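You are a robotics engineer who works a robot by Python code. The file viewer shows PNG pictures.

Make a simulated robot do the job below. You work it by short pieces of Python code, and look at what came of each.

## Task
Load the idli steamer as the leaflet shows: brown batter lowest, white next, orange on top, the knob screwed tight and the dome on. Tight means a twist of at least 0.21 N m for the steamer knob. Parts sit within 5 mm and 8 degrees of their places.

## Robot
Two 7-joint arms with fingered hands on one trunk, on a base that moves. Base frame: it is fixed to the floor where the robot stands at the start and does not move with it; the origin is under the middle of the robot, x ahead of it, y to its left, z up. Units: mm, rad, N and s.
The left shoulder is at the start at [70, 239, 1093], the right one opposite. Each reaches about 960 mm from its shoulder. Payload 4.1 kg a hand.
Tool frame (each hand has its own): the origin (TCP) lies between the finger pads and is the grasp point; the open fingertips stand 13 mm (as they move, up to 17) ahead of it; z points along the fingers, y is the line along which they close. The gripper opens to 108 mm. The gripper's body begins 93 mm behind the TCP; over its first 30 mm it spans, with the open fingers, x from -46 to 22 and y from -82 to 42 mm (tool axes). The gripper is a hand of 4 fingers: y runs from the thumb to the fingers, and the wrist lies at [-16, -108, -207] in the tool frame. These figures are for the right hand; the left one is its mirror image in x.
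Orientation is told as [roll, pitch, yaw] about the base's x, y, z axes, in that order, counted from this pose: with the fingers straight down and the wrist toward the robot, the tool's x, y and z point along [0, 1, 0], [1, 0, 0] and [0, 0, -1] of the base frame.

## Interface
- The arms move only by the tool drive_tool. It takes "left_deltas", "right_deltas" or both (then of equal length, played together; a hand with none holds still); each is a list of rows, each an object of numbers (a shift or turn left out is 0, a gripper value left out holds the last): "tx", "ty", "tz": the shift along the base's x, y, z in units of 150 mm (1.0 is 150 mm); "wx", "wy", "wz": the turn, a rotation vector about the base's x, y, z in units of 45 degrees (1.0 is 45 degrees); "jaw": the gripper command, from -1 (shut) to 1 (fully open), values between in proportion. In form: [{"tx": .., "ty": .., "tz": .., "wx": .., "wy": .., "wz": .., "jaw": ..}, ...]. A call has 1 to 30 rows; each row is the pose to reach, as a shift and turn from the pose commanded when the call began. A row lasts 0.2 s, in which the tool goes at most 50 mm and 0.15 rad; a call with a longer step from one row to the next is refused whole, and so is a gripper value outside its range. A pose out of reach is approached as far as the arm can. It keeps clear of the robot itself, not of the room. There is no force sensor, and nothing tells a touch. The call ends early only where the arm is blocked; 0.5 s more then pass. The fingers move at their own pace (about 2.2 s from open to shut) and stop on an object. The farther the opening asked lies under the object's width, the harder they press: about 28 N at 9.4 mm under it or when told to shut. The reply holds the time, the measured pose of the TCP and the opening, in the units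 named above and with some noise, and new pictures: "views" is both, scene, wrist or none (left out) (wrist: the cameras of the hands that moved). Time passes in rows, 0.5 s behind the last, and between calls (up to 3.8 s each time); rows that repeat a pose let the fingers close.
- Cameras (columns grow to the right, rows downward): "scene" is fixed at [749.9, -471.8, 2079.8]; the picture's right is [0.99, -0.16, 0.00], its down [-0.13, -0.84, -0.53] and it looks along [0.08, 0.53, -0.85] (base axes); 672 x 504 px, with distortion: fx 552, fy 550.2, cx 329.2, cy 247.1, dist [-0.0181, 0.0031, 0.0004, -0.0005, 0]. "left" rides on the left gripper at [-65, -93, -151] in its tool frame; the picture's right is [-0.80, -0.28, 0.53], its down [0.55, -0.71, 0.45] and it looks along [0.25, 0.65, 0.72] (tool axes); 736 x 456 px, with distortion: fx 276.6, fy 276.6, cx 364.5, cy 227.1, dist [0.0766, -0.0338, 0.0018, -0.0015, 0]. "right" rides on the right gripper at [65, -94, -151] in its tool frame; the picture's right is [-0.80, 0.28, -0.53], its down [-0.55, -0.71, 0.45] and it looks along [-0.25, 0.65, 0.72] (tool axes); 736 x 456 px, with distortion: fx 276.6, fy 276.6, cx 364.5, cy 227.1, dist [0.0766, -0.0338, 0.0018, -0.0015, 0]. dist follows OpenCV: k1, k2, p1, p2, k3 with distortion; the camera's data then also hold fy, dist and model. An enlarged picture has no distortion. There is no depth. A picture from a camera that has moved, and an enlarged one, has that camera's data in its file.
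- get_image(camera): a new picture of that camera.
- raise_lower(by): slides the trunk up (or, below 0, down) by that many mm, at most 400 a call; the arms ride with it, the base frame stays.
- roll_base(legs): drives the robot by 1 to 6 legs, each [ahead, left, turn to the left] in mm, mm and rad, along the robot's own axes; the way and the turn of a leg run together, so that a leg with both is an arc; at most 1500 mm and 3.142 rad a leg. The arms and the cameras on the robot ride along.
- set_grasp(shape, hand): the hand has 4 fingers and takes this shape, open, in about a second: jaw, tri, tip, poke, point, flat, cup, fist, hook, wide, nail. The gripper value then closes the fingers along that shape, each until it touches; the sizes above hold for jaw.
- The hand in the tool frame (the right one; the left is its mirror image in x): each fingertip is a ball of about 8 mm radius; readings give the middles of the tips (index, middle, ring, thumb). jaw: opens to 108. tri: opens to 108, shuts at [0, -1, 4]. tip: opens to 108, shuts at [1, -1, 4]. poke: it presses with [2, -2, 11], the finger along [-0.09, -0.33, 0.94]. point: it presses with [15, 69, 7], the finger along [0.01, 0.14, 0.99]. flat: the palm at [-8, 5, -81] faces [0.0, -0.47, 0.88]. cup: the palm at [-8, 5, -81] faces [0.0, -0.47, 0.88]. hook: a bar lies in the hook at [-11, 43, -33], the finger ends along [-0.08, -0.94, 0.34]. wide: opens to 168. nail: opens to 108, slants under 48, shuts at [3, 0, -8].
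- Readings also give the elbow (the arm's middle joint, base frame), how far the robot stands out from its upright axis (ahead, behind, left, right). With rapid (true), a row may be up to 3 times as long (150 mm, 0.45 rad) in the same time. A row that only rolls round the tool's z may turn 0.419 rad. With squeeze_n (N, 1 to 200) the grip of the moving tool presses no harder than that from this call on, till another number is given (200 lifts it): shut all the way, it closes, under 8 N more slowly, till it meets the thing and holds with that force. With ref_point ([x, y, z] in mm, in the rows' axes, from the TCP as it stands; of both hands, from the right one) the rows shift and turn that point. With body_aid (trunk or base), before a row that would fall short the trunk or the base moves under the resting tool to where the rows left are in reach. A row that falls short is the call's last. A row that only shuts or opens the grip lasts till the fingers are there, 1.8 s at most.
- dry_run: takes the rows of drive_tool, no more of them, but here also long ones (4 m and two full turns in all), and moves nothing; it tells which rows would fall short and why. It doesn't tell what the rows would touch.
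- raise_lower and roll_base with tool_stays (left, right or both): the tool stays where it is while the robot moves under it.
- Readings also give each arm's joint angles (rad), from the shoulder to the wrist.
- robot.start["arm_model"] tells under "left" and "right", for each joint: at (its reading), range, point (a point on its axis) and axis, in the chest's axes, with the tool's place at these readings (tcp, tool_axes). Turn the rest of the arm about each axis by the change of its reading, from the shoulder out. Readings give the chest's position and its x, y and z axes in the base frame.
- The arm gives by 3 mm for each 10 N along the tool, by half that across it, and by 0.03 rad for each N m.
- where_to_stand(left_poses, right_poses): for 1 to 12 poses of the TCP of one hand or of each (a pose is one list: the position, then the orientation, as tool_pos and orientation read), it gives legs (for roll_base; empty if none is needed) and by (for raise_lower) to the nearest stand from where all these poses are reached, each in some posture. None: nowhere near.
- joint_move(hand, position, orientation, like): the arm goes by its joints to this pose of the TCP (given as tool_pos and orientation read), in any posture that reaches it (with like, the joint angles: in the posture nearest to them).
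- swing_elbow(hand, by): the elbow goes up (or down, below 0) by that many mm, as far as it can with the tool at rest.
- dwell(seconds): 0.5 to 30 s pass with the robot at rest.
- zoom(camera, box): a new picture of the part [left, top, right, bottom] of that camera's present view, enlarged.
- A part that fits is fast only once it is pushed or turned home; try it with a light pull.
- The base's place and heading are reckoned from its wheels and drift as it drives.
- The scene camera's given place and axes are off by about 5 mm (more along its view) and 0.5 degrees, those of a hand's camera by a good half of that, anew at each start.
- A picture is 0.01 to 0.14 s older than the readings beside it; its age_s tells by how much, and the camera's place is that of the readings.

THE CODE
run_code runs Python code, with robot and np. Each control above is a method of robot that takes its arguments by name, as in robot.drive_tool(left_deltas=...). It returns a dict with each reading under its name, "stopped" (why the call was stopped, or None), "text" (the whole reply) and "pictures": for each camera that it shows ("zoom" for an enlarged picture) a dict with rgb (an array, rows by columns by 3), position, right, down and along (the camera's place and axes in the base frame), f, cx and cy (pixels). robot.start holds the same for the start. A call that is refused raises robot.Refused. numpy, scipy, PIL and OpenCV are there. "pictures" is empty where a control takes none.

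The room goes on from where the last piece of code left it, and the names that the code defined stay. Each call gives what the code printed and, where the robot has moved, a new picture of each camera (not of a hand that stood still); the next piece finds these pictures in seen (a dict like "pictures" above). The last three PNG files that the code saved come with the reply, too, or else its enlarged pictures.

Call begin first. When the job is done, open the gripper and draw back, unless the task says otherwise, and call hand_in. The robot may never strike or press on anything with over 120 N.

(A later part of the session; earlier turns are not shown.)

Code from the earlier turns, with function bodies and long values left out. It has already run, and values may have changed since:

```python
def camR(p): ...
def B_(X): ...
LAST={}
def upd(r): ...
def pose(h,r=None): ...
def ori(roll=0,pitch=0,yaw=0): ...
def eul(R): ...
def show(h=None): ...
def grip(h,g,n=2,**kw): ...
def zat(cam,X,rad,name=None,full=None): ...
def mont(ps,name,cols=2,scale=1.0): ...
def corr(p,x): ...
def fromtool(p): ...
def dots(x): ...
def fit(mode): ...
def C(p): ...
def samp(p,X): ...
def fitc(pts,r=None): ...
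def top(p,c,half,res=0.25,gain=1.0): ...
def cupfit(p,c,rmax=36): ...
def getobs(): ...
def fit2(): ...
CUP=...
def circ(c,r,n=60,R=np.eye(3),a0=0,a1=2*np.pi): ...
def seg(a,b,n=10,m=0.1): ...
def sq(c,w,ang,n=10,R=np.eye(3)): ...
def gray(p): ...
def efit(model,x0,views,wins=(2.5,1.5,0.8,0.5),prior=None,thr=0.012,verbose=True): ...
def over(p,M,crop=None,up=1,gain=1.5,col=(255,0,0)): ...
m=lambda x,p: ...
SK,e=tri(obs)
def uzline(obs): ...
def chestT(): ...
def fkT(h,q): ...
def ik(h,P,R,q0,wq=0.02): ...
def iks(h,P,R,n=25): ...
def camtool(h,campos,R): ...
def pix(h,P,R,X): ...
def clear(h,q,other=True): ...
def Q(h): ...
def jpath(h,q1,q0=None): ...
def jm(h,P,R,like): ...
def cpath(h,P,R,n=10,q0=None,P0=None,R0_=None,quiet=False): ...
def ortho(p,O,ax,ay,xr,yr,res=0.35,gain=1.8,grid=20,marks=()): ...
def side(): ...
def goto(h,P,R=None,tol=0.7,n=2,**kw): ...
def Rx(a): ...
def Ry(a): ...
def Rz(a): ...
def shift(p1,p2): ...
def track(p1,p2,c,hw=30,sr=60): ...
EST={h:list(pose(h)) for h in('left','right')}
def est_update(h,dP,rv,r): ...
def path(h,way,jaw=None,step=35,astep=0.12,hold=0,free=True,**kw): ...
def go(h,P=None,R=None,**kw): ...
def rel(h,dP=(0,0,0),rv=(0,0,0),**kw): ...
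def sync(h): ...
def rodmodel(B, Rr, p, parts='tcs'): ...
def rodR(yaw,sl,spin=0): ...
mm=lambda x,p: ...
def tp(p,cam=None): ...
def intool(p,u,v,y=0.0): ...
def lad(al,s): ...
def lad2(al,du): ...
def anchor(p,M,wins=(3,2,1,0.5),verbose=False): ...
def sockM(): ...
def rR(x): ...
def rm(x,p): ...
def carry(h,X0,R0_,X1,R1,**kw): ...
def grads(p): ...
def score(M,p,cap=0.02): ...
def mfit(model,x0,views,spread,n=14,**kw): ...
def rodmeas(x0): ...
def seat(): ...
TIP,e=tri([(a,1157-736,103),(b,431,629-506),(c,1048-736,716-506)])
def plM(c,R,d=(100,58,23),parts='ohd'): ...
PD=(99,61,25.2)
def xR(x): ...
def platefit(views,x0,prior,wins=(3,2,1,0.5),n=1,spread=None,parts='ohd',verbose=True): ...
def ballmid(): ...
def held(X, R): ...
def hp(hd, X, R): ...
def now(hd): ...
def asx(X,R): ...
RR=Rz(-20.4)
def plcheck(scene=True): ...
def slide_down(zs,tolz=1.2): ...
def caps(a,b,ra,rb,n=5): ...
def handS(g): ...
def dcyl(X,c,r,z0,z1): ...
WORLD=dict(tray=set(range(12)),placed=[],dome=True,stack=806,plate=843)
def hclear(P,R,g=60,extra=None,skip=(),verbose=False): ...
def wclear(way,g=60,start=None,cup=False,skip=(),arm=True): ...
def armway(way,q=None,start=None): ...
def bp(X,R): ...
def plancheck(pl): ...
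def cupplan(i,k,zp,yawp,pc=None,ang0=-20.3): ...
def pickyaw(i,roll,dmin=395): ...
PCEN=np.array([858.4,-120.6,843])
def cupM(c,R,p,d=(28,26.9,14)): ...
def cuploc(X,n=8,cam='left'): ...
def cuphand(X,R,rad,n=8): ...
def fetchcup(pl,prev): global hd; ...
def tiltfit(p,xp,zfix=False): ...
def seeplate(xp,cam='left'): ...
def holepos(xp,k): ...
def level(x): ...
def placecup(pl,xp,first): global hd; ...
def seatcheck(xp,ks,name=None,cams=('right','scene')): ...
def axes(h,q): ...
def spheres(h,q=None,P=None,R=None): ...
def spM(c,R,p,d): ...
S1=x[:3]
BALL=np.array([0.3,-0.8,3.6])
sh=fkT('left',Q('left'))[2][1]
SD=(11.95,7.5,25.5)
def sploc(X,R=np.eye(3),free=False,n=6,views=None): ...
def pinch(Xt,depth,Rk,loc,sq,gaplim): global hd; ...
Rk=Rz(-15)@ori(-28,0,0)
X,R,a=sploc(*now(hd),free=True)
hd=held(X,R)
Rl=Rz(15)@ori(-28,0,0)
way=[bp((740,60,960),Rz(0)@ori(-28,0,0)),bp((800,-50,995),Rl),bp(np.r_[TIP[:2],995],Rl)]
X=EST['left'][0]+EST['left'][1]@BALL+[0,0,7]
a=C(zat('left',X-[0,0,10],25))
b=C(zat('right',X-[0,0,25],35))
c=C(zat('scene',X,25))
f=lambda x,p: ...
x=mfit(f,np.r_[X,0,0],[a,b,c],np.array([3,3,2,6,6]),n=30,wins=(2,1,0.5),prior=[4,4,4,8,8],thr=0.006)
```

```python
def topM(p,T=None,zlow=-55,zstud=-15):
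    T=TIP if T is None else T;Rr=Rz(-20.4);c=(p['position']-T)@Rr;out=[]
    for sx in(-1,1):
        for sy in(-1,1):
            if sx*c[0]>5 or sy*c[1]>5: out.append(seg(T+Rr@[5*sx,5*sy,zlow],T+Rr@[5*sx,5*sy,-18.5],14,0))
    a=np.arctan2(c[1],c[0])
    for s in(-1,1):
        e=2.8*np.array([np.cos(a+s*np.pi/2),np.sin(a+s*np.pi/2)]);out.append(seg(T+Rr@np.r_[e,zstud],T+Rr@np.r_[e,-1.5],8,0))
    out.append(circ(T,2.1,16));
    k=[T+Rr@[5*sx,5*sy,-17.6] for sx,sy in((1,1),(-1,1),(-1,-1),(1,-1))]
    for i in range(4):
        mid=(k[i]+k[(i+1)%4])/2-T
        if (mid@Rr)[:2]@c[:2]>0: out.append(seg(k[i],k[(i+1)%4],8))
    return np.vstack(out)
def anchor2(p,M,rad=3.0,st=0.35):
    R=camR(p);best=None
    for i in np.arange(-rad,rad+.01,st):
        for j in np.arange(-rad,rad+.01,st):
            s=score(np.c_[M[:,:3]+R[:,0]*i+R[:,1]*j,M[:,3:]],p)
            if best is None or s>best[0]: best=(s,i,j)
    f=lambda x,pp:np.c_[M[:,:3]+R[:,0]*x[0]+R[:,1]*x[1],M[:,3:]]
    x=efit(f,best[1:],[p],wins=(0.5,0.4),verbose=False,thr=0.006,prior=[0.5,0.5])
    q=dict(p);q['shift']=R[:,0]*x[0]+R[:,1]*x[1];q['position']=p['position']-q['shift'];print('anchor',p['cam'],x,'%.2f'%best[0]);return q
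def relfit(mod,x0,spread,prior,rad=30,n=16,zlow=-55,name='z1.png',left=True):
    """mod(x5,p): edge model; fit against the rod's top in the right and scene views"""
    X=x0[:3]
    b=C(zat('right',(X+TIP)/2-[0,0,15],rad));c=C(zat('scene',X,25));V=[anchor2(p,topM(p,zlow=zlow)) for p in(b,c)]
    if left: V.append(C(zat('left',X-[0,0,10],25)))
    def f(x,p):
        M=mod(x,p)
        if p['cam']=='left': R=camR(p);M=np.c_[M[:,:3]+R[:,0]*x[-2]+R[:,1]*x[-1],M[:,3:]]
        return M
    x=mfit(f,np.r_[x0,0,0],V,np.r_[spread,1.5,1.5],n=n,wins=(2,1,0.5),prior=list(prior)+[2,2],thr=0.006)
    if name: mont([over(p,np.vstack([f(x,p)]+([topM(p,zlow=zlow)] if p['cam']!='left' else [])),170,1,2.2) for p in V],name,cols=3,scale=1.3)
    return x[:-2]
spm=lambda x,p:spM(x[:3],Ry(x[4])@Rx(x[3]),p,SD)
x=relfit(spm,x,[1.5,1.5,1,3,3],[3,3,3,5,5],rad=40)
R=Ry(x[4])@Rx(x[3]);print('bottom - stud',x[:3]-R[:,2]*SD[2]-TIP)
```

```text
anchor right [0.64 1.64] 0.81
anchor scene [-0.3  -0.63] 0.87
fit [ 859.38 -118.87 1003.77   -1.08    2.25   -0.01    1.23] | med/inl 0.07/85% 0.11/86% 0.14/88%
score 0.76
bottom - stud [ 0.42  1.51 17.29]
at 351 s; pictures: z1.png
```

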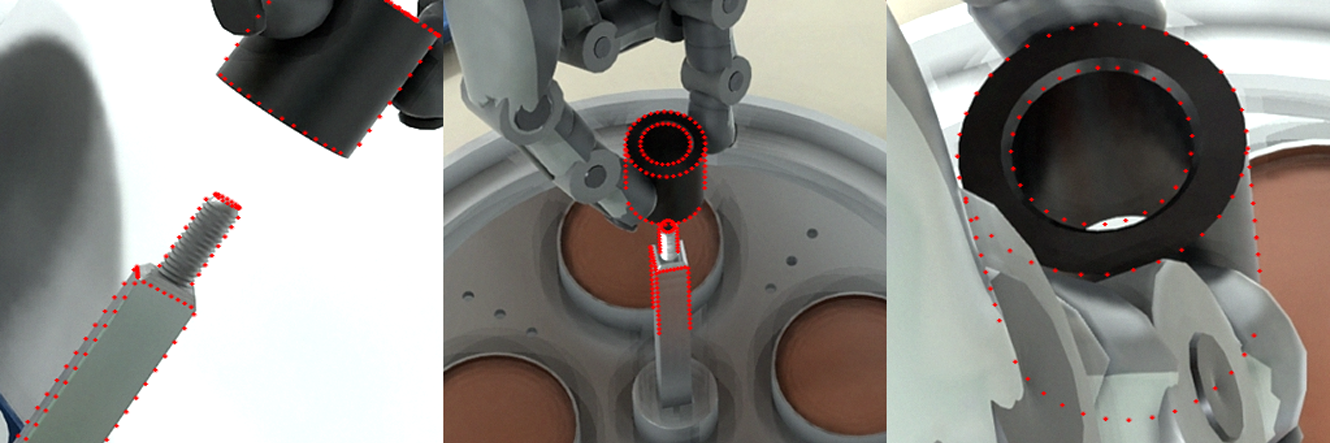

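```python
hd=held(x[:3],R)
SH={}
for cam,p in (('right',C(zat('right',TIP-[0,0,15],40))),('scene',C(zat('scene',TIP,25)))): SH[cam]=anchor2(p,topM(p))['shift']
def CS(p):
    q=C(p);q['position']=q['position']-SH[p['cam']];return q
def relfit2(mod,x0,spread,prior,rad=30,n=8,name='z1.png'):
    X=x0[:3];V=[CS(zat('right',X-[0,0,15],rad)),CS(zat('scene',X,25)),C(zat('left',X-[0,0,10],25))]
    def f(x,p):
        M=mod(x,p)
        if p['cam']=='left': R=camR(p);M=np.c_[M[:,:3]+R[:,0]*x[-2]+R[:,1]*x[-1],M[:,3:]]
        return M
    x=mfit(f,np.r_[x0,0,0],V,np.r_[spread,1.0,1.0],n=n,wins=(2,1,0.5),prior=list(prior)+[2,2],thr=0.006)
    if name: mont([over(p,f(x,p),170,1,2.2) for p in V],name,cols=3,scale=1.0)
    return x[:-2]
go('left',*hp(hd,TIP+[0,0,SD[2]+4],np.eye(3)),step=4,astep=0.02)
go('left',*hp(hd,TIP+[0,0,SD[2]-12],np.eye(3)),step=3)
x=relfit2(spm,np.r_[now(hd)[0],0,0],[1,1,1,1.5,1.5],[3,3,3,5,5]);R=Ry(x[4])@Rx(x[3]);print('bottom - stud',x[:3]-R[:,2]*SD[2]-TIP)
```

```text
anchor right [0.64 1.64] 0.83
anchor scene [-0.29 -0.59] 0.86
fit [ 857.06 -120.37  974.31    0.79   -1.7     0.33    1.05] | med/inl 0.14/89% 0.12/90% 0.13/84%
score 0.75
bottom - stud [ -0.14   0.83 -12.18]
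at 355 s; pictures: scene, left, z1.png
```

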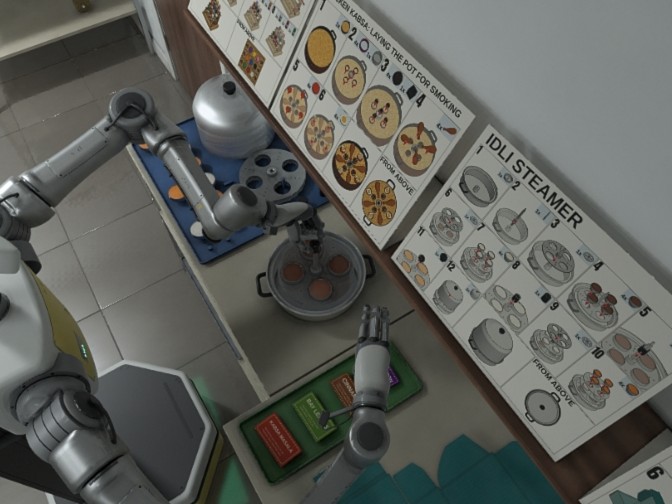

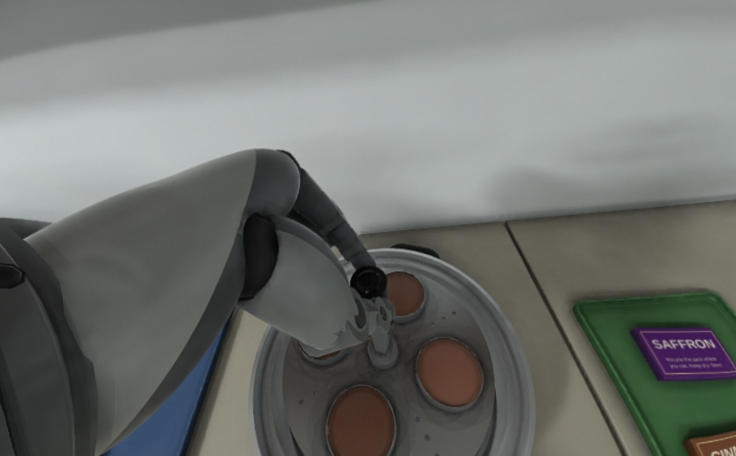

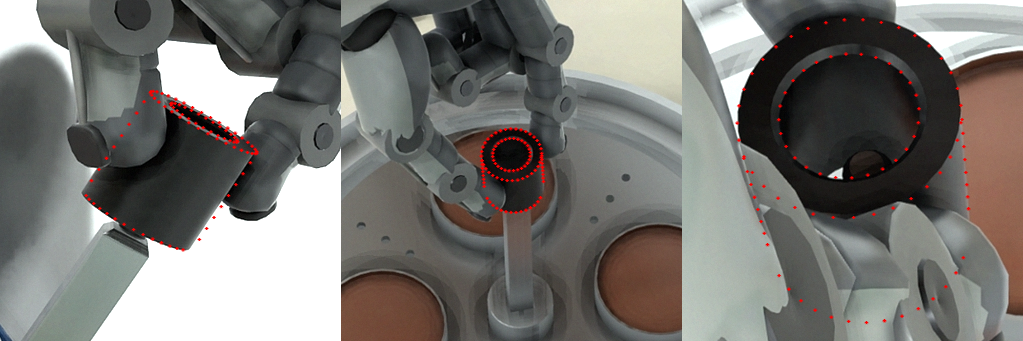

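```python
def spslide(zs,tol=1.8):
    global hd
    X,R,a=sploc(*now(hd),free=False,n=4);h0=held(X,R)[0]
    for z in zs:
        rel('left',(0,0,z-now(hd)[0][2]),step=2.5,free=False)
        P,Rt=EST['left'];X,R,a=sploc(P+Rt@h0,np.eye(3),n=3);d=held(X,R)[0]-h0;lag=pose('left')[0][2]-P[2]
        print(z,'slip',d,'lag %.1f'%lag,LAST['left_finger_gap'])
        if np.linalg.norm(d)>tol or lag>3.2: return False
    return True
hd=held(x[:3],np.eye(3))
rel('left',(0.5,-0.5,-1))
ok=spslide([960,940,912,886]);print(ok)
c=CS(zat('right',SK+[0,0,65],45));mont([c],'z1.png',cols=1)
```

```text
fit [ 856.54 -121.2   973.04    0.04    0.  ] | med/inl 0.13/96%
score 0.70
fit [ 856.54 -121.24  960.      0.     -0.  ] | med/inl 0.14/93%
score 0.71
960 slip [-0.03 -0.01  0.02] lag 0.3 20.2
fit [ 856.46 -121.06  940.      0.      0.  ] | med/inl 0.14/90%
score 0.67
940 slip [ 0.14 -0.05 -0.07] lag 0.0 20.2
fit [ 856.61 -120.75  912.      0.     -0.  ] | med/inl 0.12/87%
score 0.53
912 slip [ 0.37  0.18 -0.18] lag -0.3 20.2
fit [ 856.68 -120.55  886.     -0.     -0.  ] | med/inl 0.11/85%
score 0.53
886 slip [ 0.53  0.3  -0.26] lag -2.1 20.2
True
at 364 s; pictures: scene, left, z1.png
```

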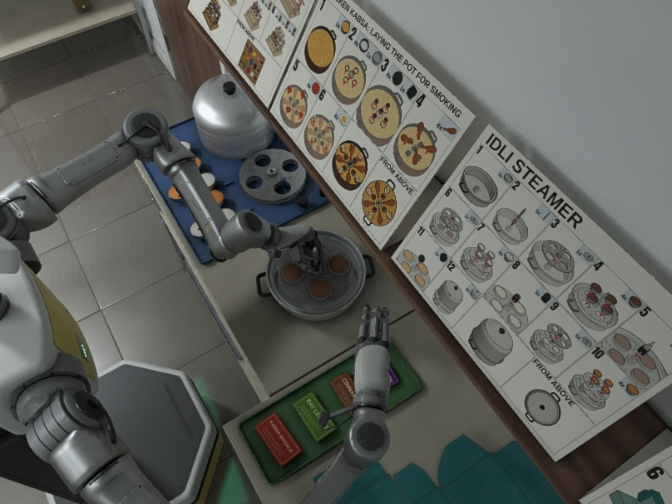

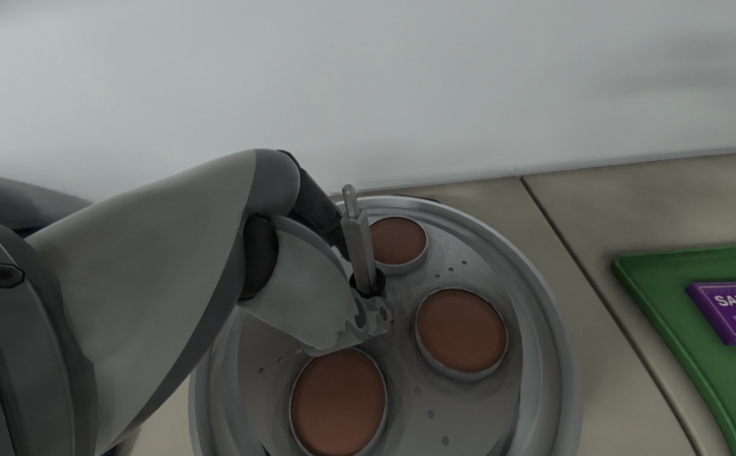

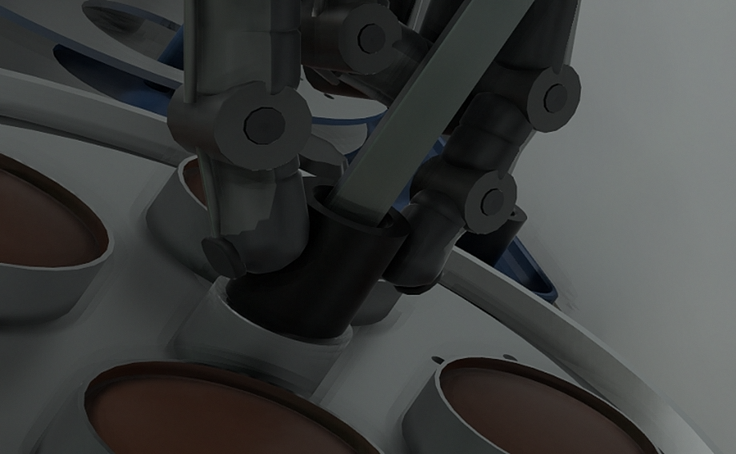

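```python
rel('left',(0,0,-3.3),step=1.5,free=False)
grip('left',40);P,R=EST['left'];rel('left',-R[:,2]*30+[0,0,5],step=8);rel('left',-R[:,2]*70,step=20)
V=[CS(zat('right',SK+[0,0,55],30)),CS(zat('scene',SK+[0,0,60],25))]
x=mfit(lambda x,p:spM(x[:3],np.eye(3),p,(11.95,7.5,x[3])),np.r_[SK[:2],882.5,25.5],V,np.array([1,1,1,0.5]),n=8,wins=(1.5,0.8,0.5),prior=[2,2,2,1],thr=0.006);SP1=x
i1=over(V[0],spM(x[:3],np.eye(3),V[0],(11.95,7.5,x[3])),200,1,2.2)
Rk=Rz(35)@ori(-28,0,0);c0=np.array([932.8,250.4,806.0]);BALL=np.array([0.3,-0.8,3.6])
way=[bp((830,60,970),Rz(25)@ori(-28,0,0)),bp(c0+[-20,-30,100],Rk),bp(c0+[0,0,40],Rk)];print(wclear(way,42),armway(way))
grip('left',42,n=1);path('left',way[:2],step=30);go('left',*way[2],step=12);show('left')
a=C(zat('left',c0,100));b=C(zat('scene',c0,100))
x=platefit([a],np.r_[c0,0,0,0],[5,5,3,0.2,0.2,3],n=8,spread=np.array([1.5,1.5,1.5,0,0,2]));xb=platefit([b],x,[5,5,0.1,0.1,0.1,3])
mont([i1,over(a,plM(x[:3],xR(x),PD,'ohdb'))],'z1.png')
```

```text
fit [ 857.26 -120.22  883.76   26.68] | med/inl 0.14/94% 0.20/74%
score 0.77
{'shelf': 95, 'wall': 82, 'rod': 38, 'dome': 19, 'cups': 102, 'pot': 114} (array([ 1.25,  1.16, -1.57,  1.77,  0.63, -0.82,  2.16]), array([ 98.,  79.,  73., 307.]), np.float64(0.0))
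left [932.93 253.53 847.2 ] [-28.07  -0.17  35.16] gap 40.3 tip q [ 1.26  1.17 -1.57  1.79  0.62 -0.83  2.18] elb [ 513.27  482.61 1115.6 ]
fit [933.62 250.62 806.62  -0.02  -0.1   -0.79] | med/inl 0.11/66%
score 0.67
fit [932.47 249.75 806.6   -0.13   0.15  -0.66] | med/inl 0.13/92%
at 375 s; pictures: scene, left, z1.png
```

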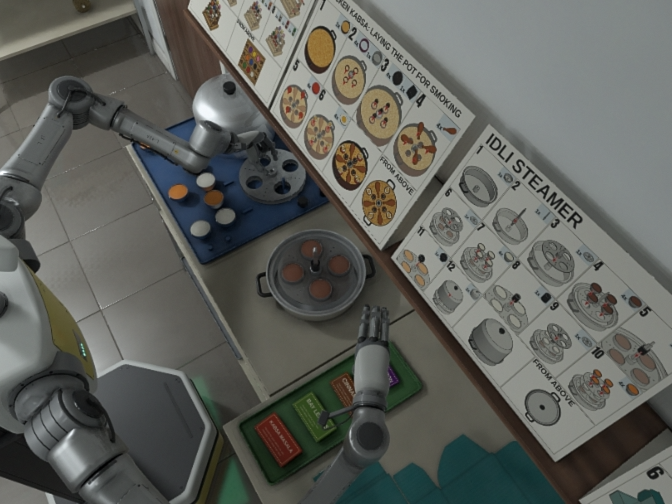

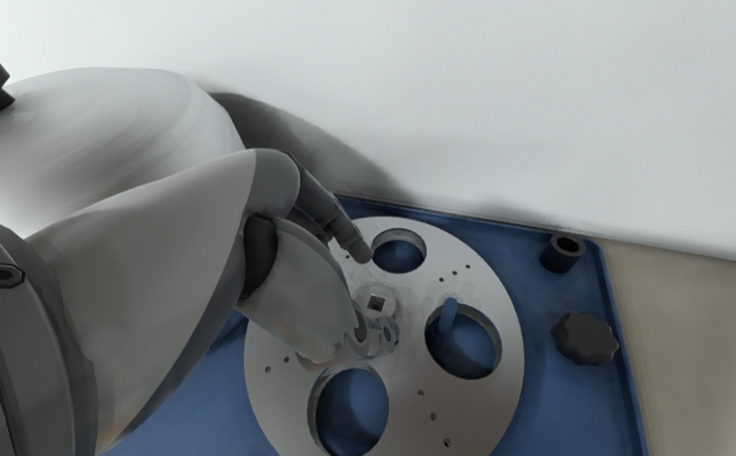

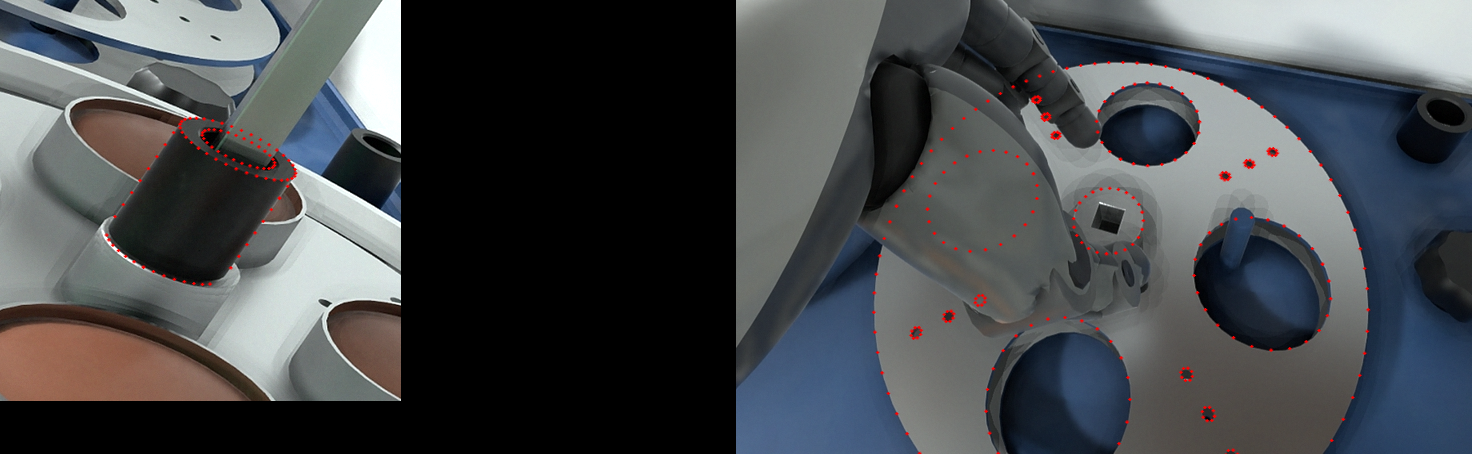

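```python
def takeplate(x,lift):
    global hd
    c0=x[:3].copy()
    go('left',*bp(x[:3]+[0,0,13],Rk),step=7)
    a=C(zat('left',c0,100));x=platefit([a],x,[5,5,3,0.2,0.2,3])
    err=x[:3]+[0,0,10.5]-(EST['left'][0]+EST['left'][1]@BALL);print('err',err);assert np.linalg.norm(err)<6;rel('left',err)
    a=C(zat('left',c0,100));x=platefit([a],x,[5,5,3,0.2,0.2,3])
    err=x[:3]+[0,0,10.5]-(EST['left'][0]+EST['left'][1]@BALL);print('err',err)
    if np.linalg.norm(err)>1.1: rel('left',err*0.8)
    grip('left',0,n=1,squeeze_n=16);grip('left',0,n=2);print(LAST['left_finger_gap'],LAST['left_fingertips']);assert 18<LAST['left_finger_gap']<29
    a=C(zat('left',c0,100));x=platefit([a],x,[5,5,3,1,1,3]);hd=held(x[:3],xR(x))
    rel('left',(0,0,8),step=3);xa,a=plcheck();hd=held(xa[:3],xR(xa));assert np.abs(xa[3:5]).max()<4
    go('left',*hp(hd,np.r_[c0[:2]+[1.0,0.5],c0[2]+lift],Rz(xa[5])),step=5);xa,a=plcheck();hd=held(xa[:3],xR(xa));print(LAST['left_finger_gap'],LAST['left_fingertips'])
    return xa,a
xa,a=takeplate(x,34)
def tostud():
    global hd
    way=[hp(hd,(925,225,875),Rz(0)),hp(hd,(880,150,960),Rz(-5)),hp(hd,(860,60,990),Rz(-12)),hp(hd,np.r_[TIP[:2],990],RR)]
    print(wclear(way,24),armway(way))
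    for cam,p in (('right',C(zat('right',TIP-[0,0,15],40))),('scene',C(zat('scene',TIP,25)))): SH[cam]=anchor2(p,topM(p))['shift']
    path('left',way,step=20,astep=0.06);go('left',*hp(hd,np.r_[TIP[:2],972],RR),step=5);print(LAST['left_fingertips'])
    xa,a=plcheck();hd=held(xa[:3],xR(xa));X=xa[:3]
    b=CS(zat('scene',X,100));c=CS(zat('right',X,60))
    xb=platefit([b],xa,[5,5,0.1,0.2,0.2,3]);xc=platefit([b,c],xb,[5,5,5,0.5,0.5,3]);print('stud',TIP)
    mont([over(b,plM(xc[:3],xR(xc),PD,'ohdb')),over(c,plM(xc[:3],xR(xc),PD,'ob'))],'z1.png',scale=0.8)
    return xa,xb,xc
xa,xb,xc=tostud()
```

```text
fit [933.14 251.35 803.15   0.03  -0.07  -0.78] | med/inl 0.11/66%
err [-0.86  1.   -6.5 ]
Traceback (most recent call last):
  File "code77", line 16, in <module>
    xa,a=takeplate(x,34)
         ~~~~~~~~~^^^^^^
  File "code77", line 7, in takeplate
    err=x[:3]+[0,0,10.5]-(EST['left'][0]+EST['left'][1]@BALL);print('err',err);assert np.linalg.norm(err)<6;rel('left',err)
                                                                                      ^^^^^^^^^^^^^^^^^^^^^
AssertionError
at 376 s; pictures: scene, left, 759_zoom.png
```

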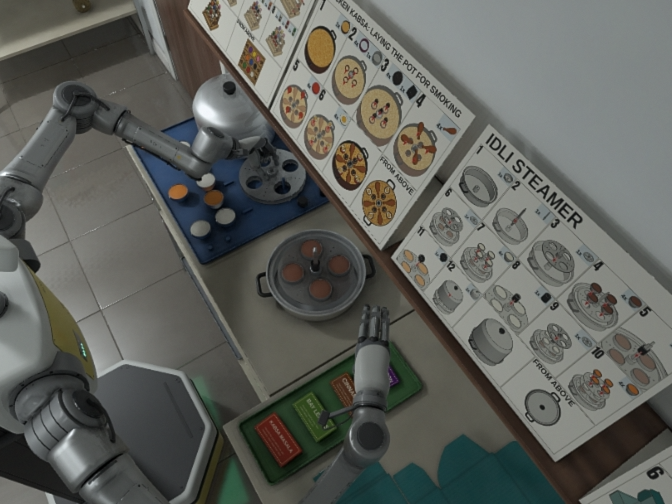

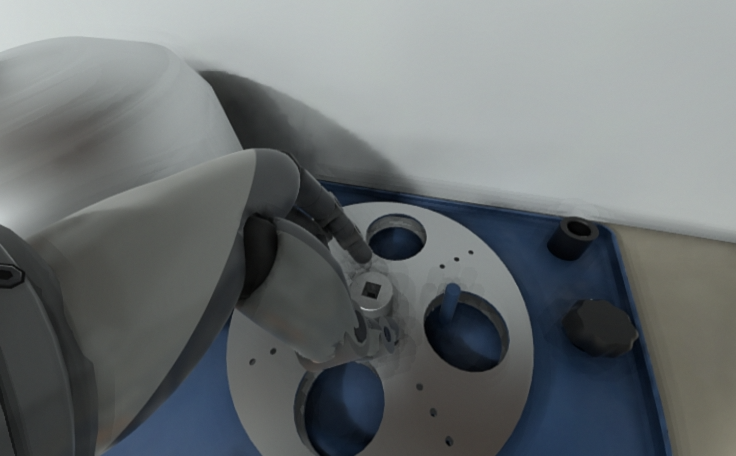

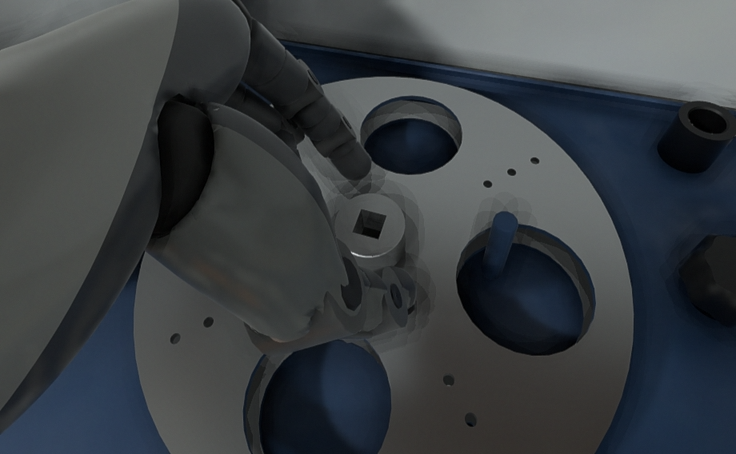

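```python
upd(robot.dwell(seconds=1));show('left');print(EST['left'][0],eul(EST['left'][1]))
a=C(zat('left',c0,100));b=C(zat('scene',c0,100))
x=platefit([a],x,[5,5,3,0.2,0.2,3],n=4,spread=np.array([1,1,3,0,0,1]));xb=platefit([b],np.r_[x[:2],806,x[3:]],[5,5,0.1,0.1,0.1,3])
P,R=EST['left'];ft=P+np.array(LAST['left_fingertips'])@R.T;print(ft,hclear(P,R,42))
c=C(zat('right',c0+[0,0,20],40))
mont([over(c,ft[[0,3]],None,1,2),over(b,ft[[0,3]])],'z1.png')
```

```text
left [934.21 251.68 824.3 ] [-27.96  -0.34  35.21] gap 40.3 tip q [ 1.22  1.15 -1.56  1.76  0.57 -0.82  2.2 ] elb [ 518.32  478.63 1101.2 ]
[933.83 251.97 823.47] [-27.98  -0.17  35.11]
fit [933.17 251.25 802.98   0.08  -0.06  -0.78] | med/inl 0.11/65%
score 0.67
fit [932.7  250.27 805.98  -0.04   0.12  -0.68] | med/inl 0.13/87%
[[957.77 267.32 820.01]
 [911.77 276.01 863.91]
 [898.45 290.26 863.6 ]
 [909.6  235.5  820.42]] {'shelf': 158, 'wall': 81, 'rod': 301, 'dome': 19, 'cups': 111, 'pot': 222}
at 377 s; pictures: scene, z1.png
```

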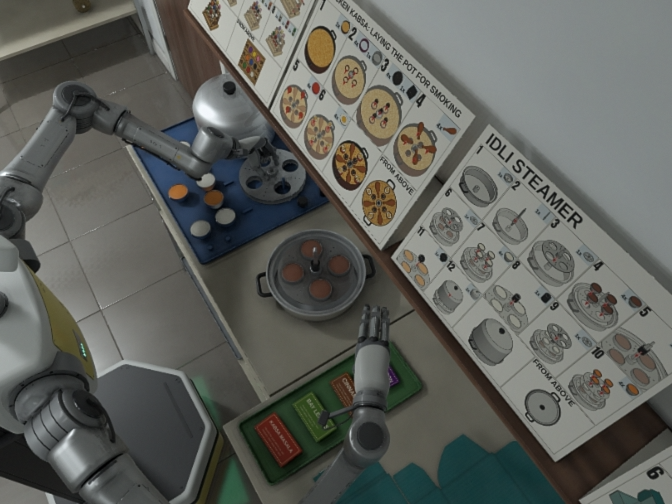

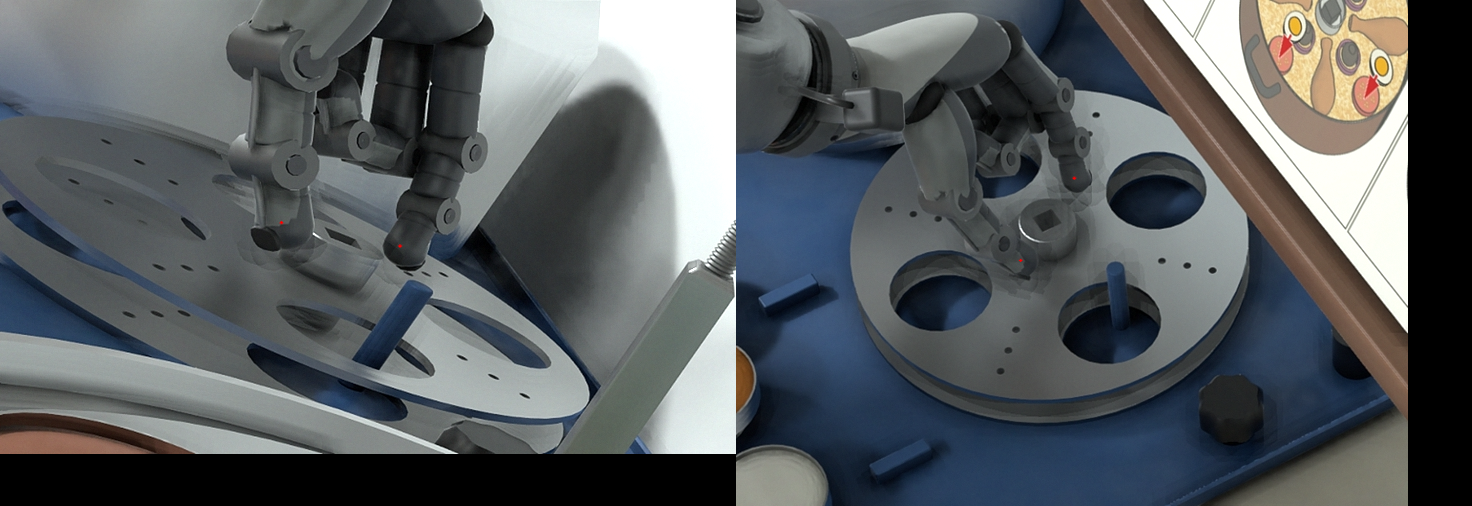

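```python
def takeplate(x,lift):
    global hd
    c0=x[:3].copy()
    for it in range(4):
        a=C(zat('left',c0,100));x=platefit([a],x,[5,5,3,0.2,0.2,3])
        err=x[:3]+[0,0,10.5]-(EST['left'][0]+EST['left'][1]@BALL);print('err',err)
        if np.linalg.norm(err)<1.1 or it==3: break
        rel('left',err+[0,0,2.5 if err[2]<-8 else 0],step=6)
    assert np.linalg.norm(err)<2
    grip('left',0,n=1,squeeze_n=16);grip('left',0,n=2);print(LAST['left_finger_gap'],LAST['left_fingertips']);assert 18<LAST['left_finger_gap']<29
    a=C(zat('left',c0,100));x=platefit([a],x,[5,5,3,1,1,3]);hd=held(x[:3],xR(x));c0=x[:3].copy()
    rel('left',(0,0,8),step=3);xa,a=plcheck();hd=held(xa[:3],xR(xa));assert np.abs(xa[3:5]).max()<4
    go('left',*hp(hd,np.r_[c0[:2]+[1.0,0.5],c0[2]+lift],Rz(xa[5])),step=5);xa,a=plcheck();hd=held(xa[:3],xR(xa));print(LAST['left_finger_gap'],LAST['left_fingertips'])
    return xa,a
def tostud():
    global hd
    way=[hp(hd,(925,225,875),Rz(0)),hp(hd,(880,150,960),Rz(-5)),hp(hd,(860,60,990),Rz(-12)),hp(hd,np.r_[TIP[:2],990],RR)]
    print(wclear(way,24),armway(way))
    for cam,p in (('right',C(zat('right',TIP-[0,0,15],40))),('scene',C(zat('scene',TIP,25)))): SH[cam]=anchor2(p,topM(p))['shift']
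    path('left',way,step=20,astep=0.06);go('left',*hp(hd,np.r_[TIP[:2],972],RR),step=5);print(LAST['left_fingertips'])
    xa,a=plcheck();hd=held(xa[:3],xR(xa));X=xa[:3]
    b=CS(zat('scene',X,100));c=CS(zat('right',X,60))
    xb=platefit([b],xa,[5,5,0.1,0.2,0.2,3]);xc=platefit([b,c],xb,[5,5,5,0.5,0.5,3]);print('stud',TIP)
    mont([over(b,plM(xc[:3],xR(xc),PD,'ohdb')),over(c,plM(xc[:3],xR(xc),PD,'ob'))],'z1.png',scale=0.8)
    return xa,xb,xc
xa,a=takeplate(x,36)
xa,xb,xc=tostud()
```

```text
fit [933.18 251.23 802.96   0.09  -0.06  -0.79] | med/inl 0.11/66%
err [-0.82  0.88 -6.69]
fit [932.46 251.25 803.06   0.71  -1.5   -1.2 ] | med/inl 0.11/63%
err [-0.55  0.47 -0.81]
20.8 [[-0.3, 17.4, 5.3], [9.0, -3.8, -56.7], [27.7, -6.7, -65.0], [1.1, -20.9, 2.6]]
fit [932.46 250.54 803.4    0.39  -1.02  -1.67] | med/inl 0.11/68%
plate [932.96 250.75 811.27   0.73  -1.81  -1.3 ] slip [ 0.08 -0.24  0.17] [-0.9  -0.16  0.05] score 0.68 read z 825.9 cmd z 825.8
plate [932.66 250.76 839.52  -0.27   0.95  -0.55] slip [ 0.37 -0.37  0.17] [ 0.61  0.27 -1.07] score 0.65 read z 854.7 cmd z 854.3
20.0 [[0.1, 17.4, 3.9], [9.2, -1.8, -64.3], [26.5, -2.9, -70.5], [1.1, -20.9, 2.6]]
{'shelf': 66, 'wall': 85, 'rod': 35, 'dome': 18, 'cups': 132, 'pot': 147} (array([ 1.65,  0.67, -1.47,  1.86,  0.91, -1.17,  2.18]), array([ 65.,  79.,  86., 246.]), np.float64(0.0))
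anchor right [0.48 1.26] 0.80
anchor scene [-0.44 -0.51] 0.85
[[0.1, 17.4, 3.9], [9.2, -1.8, -64.3], [26.5, -2.9, -70.5], [1.1, -20.9, 2.6]]
plate [ 857.64 -120.34  973.04    0.08    0.24  -20.42] slip [0.01 0.13 0.29] [ 0.2  -0.07 -0.11] score 0.59 read z 989.4 cmd z 988.1
fit [ 858.31 -120.65  973.03    0.21    0.52  -20.54] | med/inl 0.14/77%
fit [ 858.02 -120.87  973.55    0.23    0.37  -20.57] | med/inl 0.19/74% 0.06/85%
stud [ 857.95 -120.85  961.  ]
at 389 s; pictures: scene, left, z1.png
```

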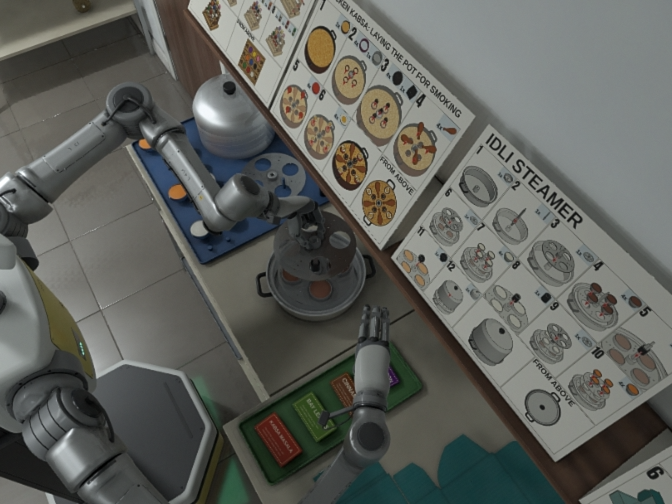

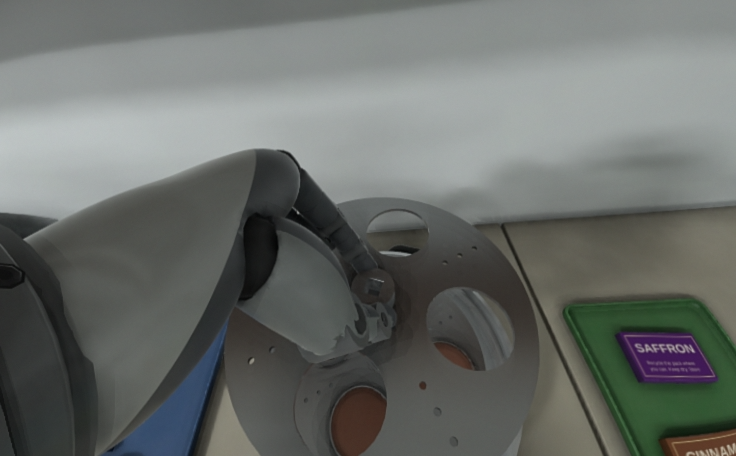

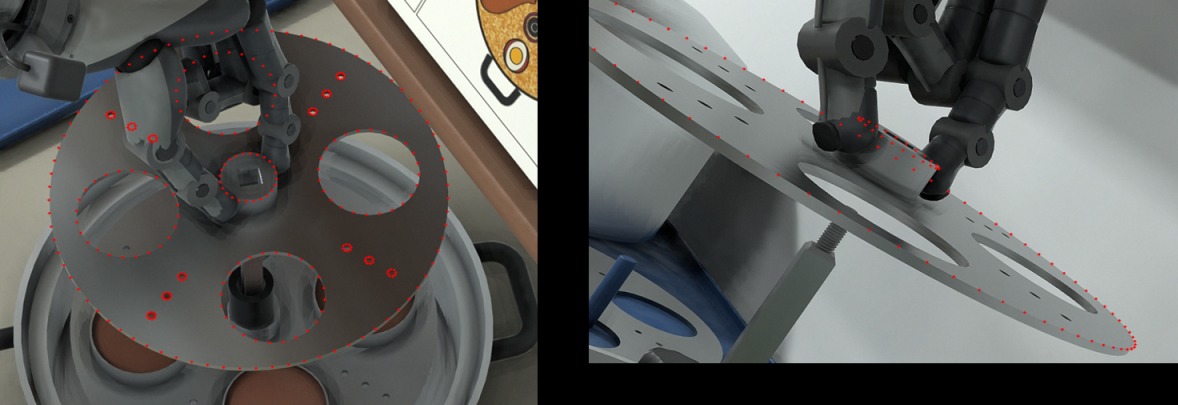

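```python
def threadplate(xc,zs):
    rel('left',np.r_[TIP[:2]-xc[:2],955-xc[2]],step=2.5,free=False);plcheck()
    X,R=now(hd);rel('left',(0,0,-11),step=1.5,free=False);xa,a=plcheck()
    h2=held(xa[:3],xR(xa));assert np.linalg.norm(h2[0]-hd[0])<1.2
    return slide_down(zs)
def letgo(g=44):
    grip('left',g);P,R=EST['left'];rel('left',-R[:,2]*30+[0,0,5],step=8);rel('left',-R[:,2]*60,step=20)
if threadplate(xc,[925,905,890,886]):
    letgo()
    XP2=np.r_[PCEN[:2],886.7,0,0,-20.3]
    a=C(zat('left',XP2[:3],100));b=C(zat('scene',XP2[:3],100));c=C(zat('right',XP2[:3]-[0,0,15],100))
    for p in (a,b,c): x,s=tiltfit(p,XP2,p is b);print(x,s)
    mont([over(c,plM(x[:3],xR(x),PD,'ob'))],'z1.png',cols=1)
```

```text
plate [ 857.58 -120.3   954.46    0.05    0.19  -20.45] slip [0.04 0.01 0.02] [-0.02 -0.04  0.05] score 0.60 read z 968.2 cmd z 969.5
plate [ 857.57 -120.37  943.49   -0.15    0.17  -20.46] slip [-0.04 -0.02  0.02] [ 0.02 -0.24  0.04] score 0.63 read z 958.1 cmd z 958.5
plate [ 857.52 -120.32  924.93   -0.17    0.22  -20.46] slip [ 0.05 -0.05  0.06] [ 0.07 -0.24  0.01] score 0.61 read z 936.7 cmd z 940.0
plate [ 857.54 -120.38  904.93   -0.17    0.18  -20.51] slip [-0.01 -0.06  0.08] [ 0.05 -0.25  0.08] score 0.59 read z 921.8 cmd z 920.0
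plate [ 857.54 -120.35  890.04   -0.17    0.28  -20.51] slip [-0.04 -0.04 -0.03] [ 0.14 -0.24  0.03] score 0.64 read z 904.6 cmd z 905.0
plate [ 857.49 -120.36  886.16   -0.32    0.07  -20.51] slip [-0.09 -0.1  -0.13] [-0.   -0.43  0.11] score 0.64 read z 900.7 cmd z 901.0
[ 858.   -119.5   887.25   -0.06   -0.05  -20.31] 0.7241279241995697
[ 857.85 -119.07  886.68   -0.16    0.16  -20.46] 0.9136310076441438
[ 859.04 -119.73  885.44    0.05    0.06  -20.33] 0.9423853115130776
at 404 s; pictures: scene, left, z1.png
```

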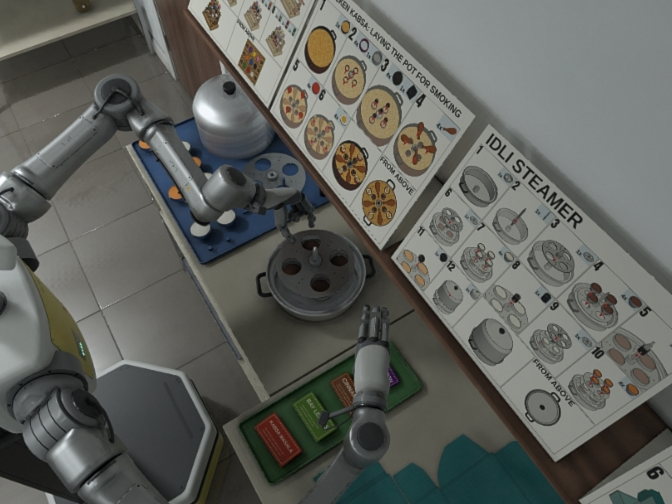

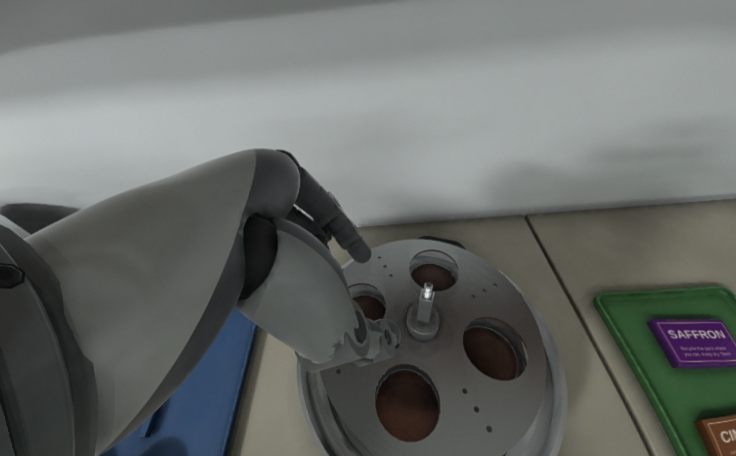

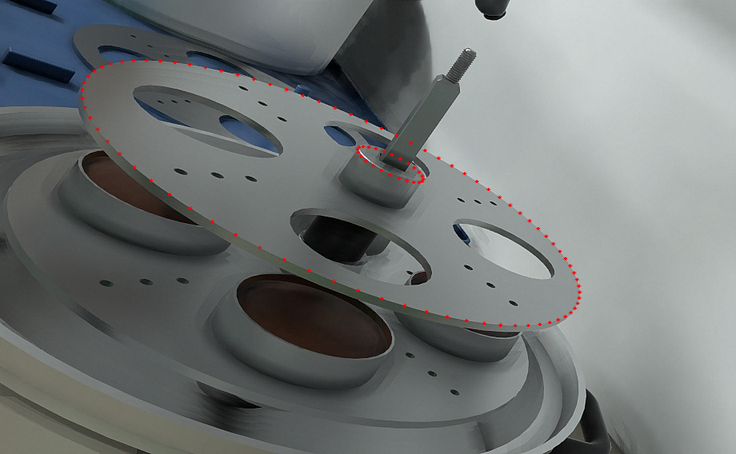

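```python
BALL=np.array([1.3,-0.8,4.2])
XP2=np.r_[858.2,-119.8,886.5,0,0,-20.35]
def cupplan2(i,k,xp,yaw,roll,mid,yawp=None,dmin=385,lift=53.5):
    Hc=holepos(xp,k);yawp=pickyaw(i,roll,dmin) if yawp is None else yawp
    Rk=Rz(yawp)@ori(roll,0,0);Rl=Rz(yaw)@ori(roll,0,0);G=np.r_[CUP[i][:2],809.0];zc=xp[2]+lift
    via=[bp((m[0],m[1],m[3] if len(m)>3 else zc),Rz(m[2])@ori(roll,0,0)) for m in mid]
    return dict(i=i,k=k,G=G,Rk=Rk,Rl=Rl,H=Hc,zc=zc,up=bp(G+[0,0,75],Rk),via=via,over=bp(np.r_[Hc[:2],zc],Rl),down=bp(Hc+[0,0,9.5],Rl))
R=ori(0,-50,50);P=camtool('right',(640,-530,1050),R);cpath('right',P,R);go('right',P,R)
L2=[lambda:cupplan2(6,'B',XP2,5,-10,[(765,100,0),(860,20,5)]),
    lambda:cupplan2(8,'D',XP2,-10,15,[(735,120,-10),(735,-110,-10),(775,-185,-10)]),
    lambda:cupplan2(0,'C',XP2,35,-10,[(720,90,0),(755,-60,35)]),
    lambda:cupplan2(10,'A',XP2,35,-10,[(715,380,20,920),(735,100,20),(735,-120,25),(790,-205,30),(890,-205,35)])]
sav=set(WORLD['tray'])
for f in L2:
    pl=f();plancheck(pl);WORLD['tray'].discard(pl['i'])
WORLD['tray']=sav
```

```text
right path clear [101. 202. 158. 281.] ikerr 0.000 q [ 0.34  1.42 -0.45  1.6  -0.07  0.68  1.44]
pick yaw (-40, 17, 149, 460)
6 B pick {'shelf': 142, 'wall': 242, 'rod': 265, 'dome': 149, 'cups': 17, 'pot': 146}
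   carry {'shelf': 50, 'wall': 115, 'rod': 27, 'dome': 180, 'cups': 55, 'pot': 69} down {'shelf': 50, 'wall': 112, 'rod': 42, 'dome': 365, 'cups': 34, 'pot': 53}
   arm [ 1.38  1.33 -1.78  2.13  1.15 -0.39  0.67] [110. 166.  45. 393.] 0.001 [ 1.58  0.65 -1.59  1.76  0.92 -1.13  1.81] [ 54. 108.  64. 292.] 0.0
pick yaw (25, 18, 58, 432)
8 D pick {'shelf': 159, 'wall': 237, 'rod': 317, 'dome': 58, 'cups': 18, 'pot': 218}
   carry {'shelf': 89, 'wall': 161, 'rod': 25, 'dome': 62, 'cups': 51, 'pot': 69} down {'shelf': 89, 'wall': 157, 'rod': 31, 'dome': 521, 'cups': 34, 'pot': 59}
   arm [ 1.42  1.28 -1.88  2.18  0.71 -1.35  1.82] [111. 170.  48. 384.] 0.0 [ 1.77  0.26 -1.67  1.52  1.08 -1.34  1.51] [ 93. 151.  67. 152.] 0.0
pick yaw (-40, 51, 208, 388)
0 C pick {'shelf': 211, 'wall': 320, 'rod': 295, 'dome': 208, 'cups': 51, 'pot': 175}
   carry {'shelf': 127, 'wall': 204, 'rod': 26, 'dome': 224, 'cups': 59, 'pot': 69} down {'shelf': 127, 'wall': 202, 'rod': 35, 'dome': 411, 'cups': 34, 'pot': 52}
   arm [ 1.3   1.46 -1.81  2.35  0.8  -0.41  0.93] [124. 186.  45. 397.] 0.001 [ 1.69  0.48 -1.61  1.88  1.06 -1.58  2.48] [125. 202.  64. 224.] 0.0
pick yaw (40, 22, 27, 470)
10 A pick {'shelf': 199, 'wall': 260, 'rod': 511, 'dome': 27, 'cups': 22, 'pot': 410}
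   carry {'shelf': 25, 'wall': 90, 'rod': 26, 'dome': 29, 'cups': 53, 'pot': 69} down {'shelf': 25, 'wall': 87, 'rod': 23, 'dome': 436, 'cups': 34, 'pot': 50}
   arm [ 1.15  1.67 -1.76  2.03  0.57 -0.76  2.  ] [118. 176.  45. 436.] 0.0 [ 1.68  0.27 -1.6   1.32  1.08 -1.42  2.16] [ 29.  88.  64. 113.] 0.0
at 405 s; pictures: scene, right
```

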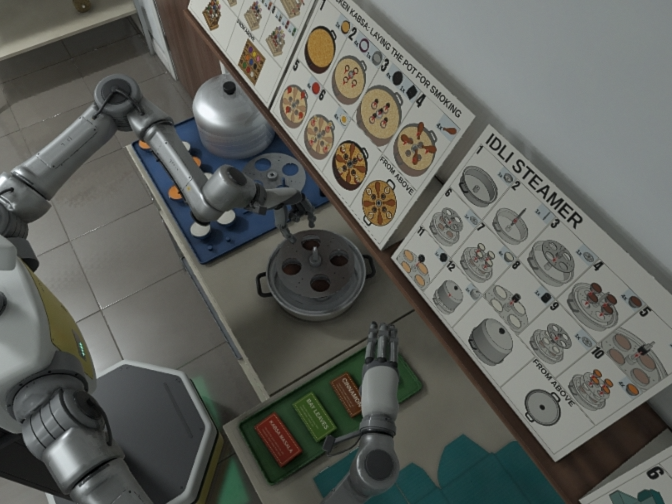

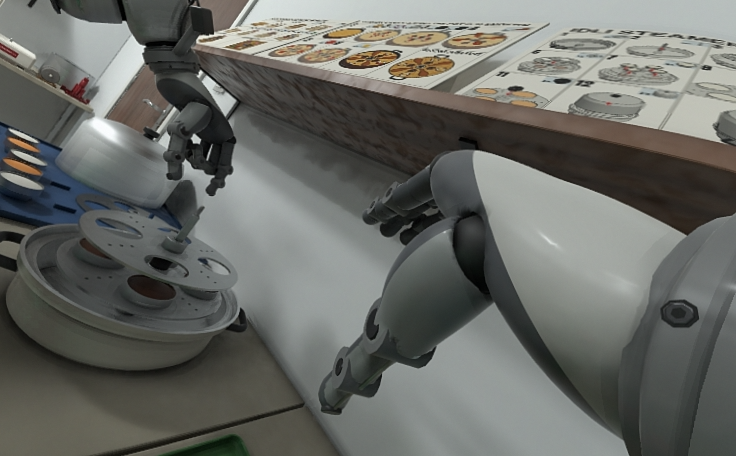

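```python
go('left',*bp((800,20,960),Rz(10)@ori(-15,0,0)))
pl=L2[0]();fetchcup(pl,None);placecup(pl,XP2,True);prev=pl
pl=L2[1]();fetchcup(pl,prev);placecup(pl,XP2,False);prev=pl
path('left',pl['via'][::-1],step=30,astep=0.1);seatcheck(XP2,'BD','z1.png')
```

```text
pick yaw (-40, 17, 149, 463)
way {'shelf': 127, 'wall': 194, 'rod': 134, 'dome': 160, 'cups': 17, 'pot': 105} [134. 200.  70. 452.] 0.001
fit [743.24 183.35  27.73] | med/inl 0.11/87%
score 0.65
fit [743.04 182.43  27.76] | med/inl 0.07/76%
score 0.68
err [-1.65 -1.05  0.53]
51.8 [[0.0, 31.5, 3.9], [8.9, -2.7, -63.5], [27.2, -4.2, -70.6], [3.2, -34.8, 2.8]]
fit [741.98 182.96 846.58  -1.01  -1.64] | med/inl 0.05/69%
score 0.59
in hand [-0.47  0.75 -1.52]
gap 51.2
plate seen [-0.83  0.32  0.1  -0.18 -0.01 -0.08]
fit [877.96 -62.11 918.48   0.68  -1.19] | med/inl 0.08/69%
score 0.54
cup-hole [-1.44  0.93 32.53] tilt [ 0.68 -1.19]
fit [880.21 -61.58 897.83  -1.73  -0.29] | med/inl 0.06/83%
score 0.69
plate now [-0.41  1.18  0.05 -1.66  0.53 -0.26] SEATED: rim - hole [ 0.94 -0.09 13.13] tilt to plate 0.8
pick yaw (25, 18, 58, 434)
way {'shelf': 50, 'wall': 112, 'rod': 42, 'dome': 58, 'cups': 16, 'pot': 86} [ 59. 113.  73. 314.] 0.0
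fit [752.76 329.4   27.75] | med/inl 0.04/95%
score 0.94
fit [752.85 329.21  27.72] | med/inl 0.07/80%
score 0.73
err [ 0.23  0.28 -1.24]
51.1 [[-0.1, 31.4, 3.7], [9.2, -1.8, -63.0], [26.9, -4.1, -70.7], [3.9, -36.9, 2.6]]
fit [750.45 328.5  847.58   0.34  -0.43] | med/inl 0.07/79%
score 0.59
in hand [-2.03 -0.44 -1.52]
gap 50.7
plate seen [-0.63  1.37  0.25 -1.74  0.41 -0.33]
fit [ 835.07 -175.51  920.95    0.02   -0.25] | med/inl 0.05/74%
score 0.60
cup-hole [-1.57  0.39 32.41] tilt [ 0.02 -0.25]
fit [ 835.58 -176.6   899.44    0.39   -0.21] | med/inl 0.08/100%
score 0.88
plate now [ 0.17 -0.46 -0.94 -0.03 -0.12 -0.68] SEATED: rim - hole [-1.03  0.24 13.9 ] tilt to plate 0.4
right plate [ 0.18  1.81 -1.22  0.02 -0.04 -0.49] 0.83
scene plate [-0.33  0.63 -0.03 -0.18  0.14 -0.55] 0.87
B rim - hole [ 1.03  1.36 12.9 ] tilt [0.97 0.16] score 0.82
D rim - hole [-0.21  1.96 12.18] tilt [ 0.16 -0.48] score 0.91
at 458 s; pictures: scene, left, z1.png
```

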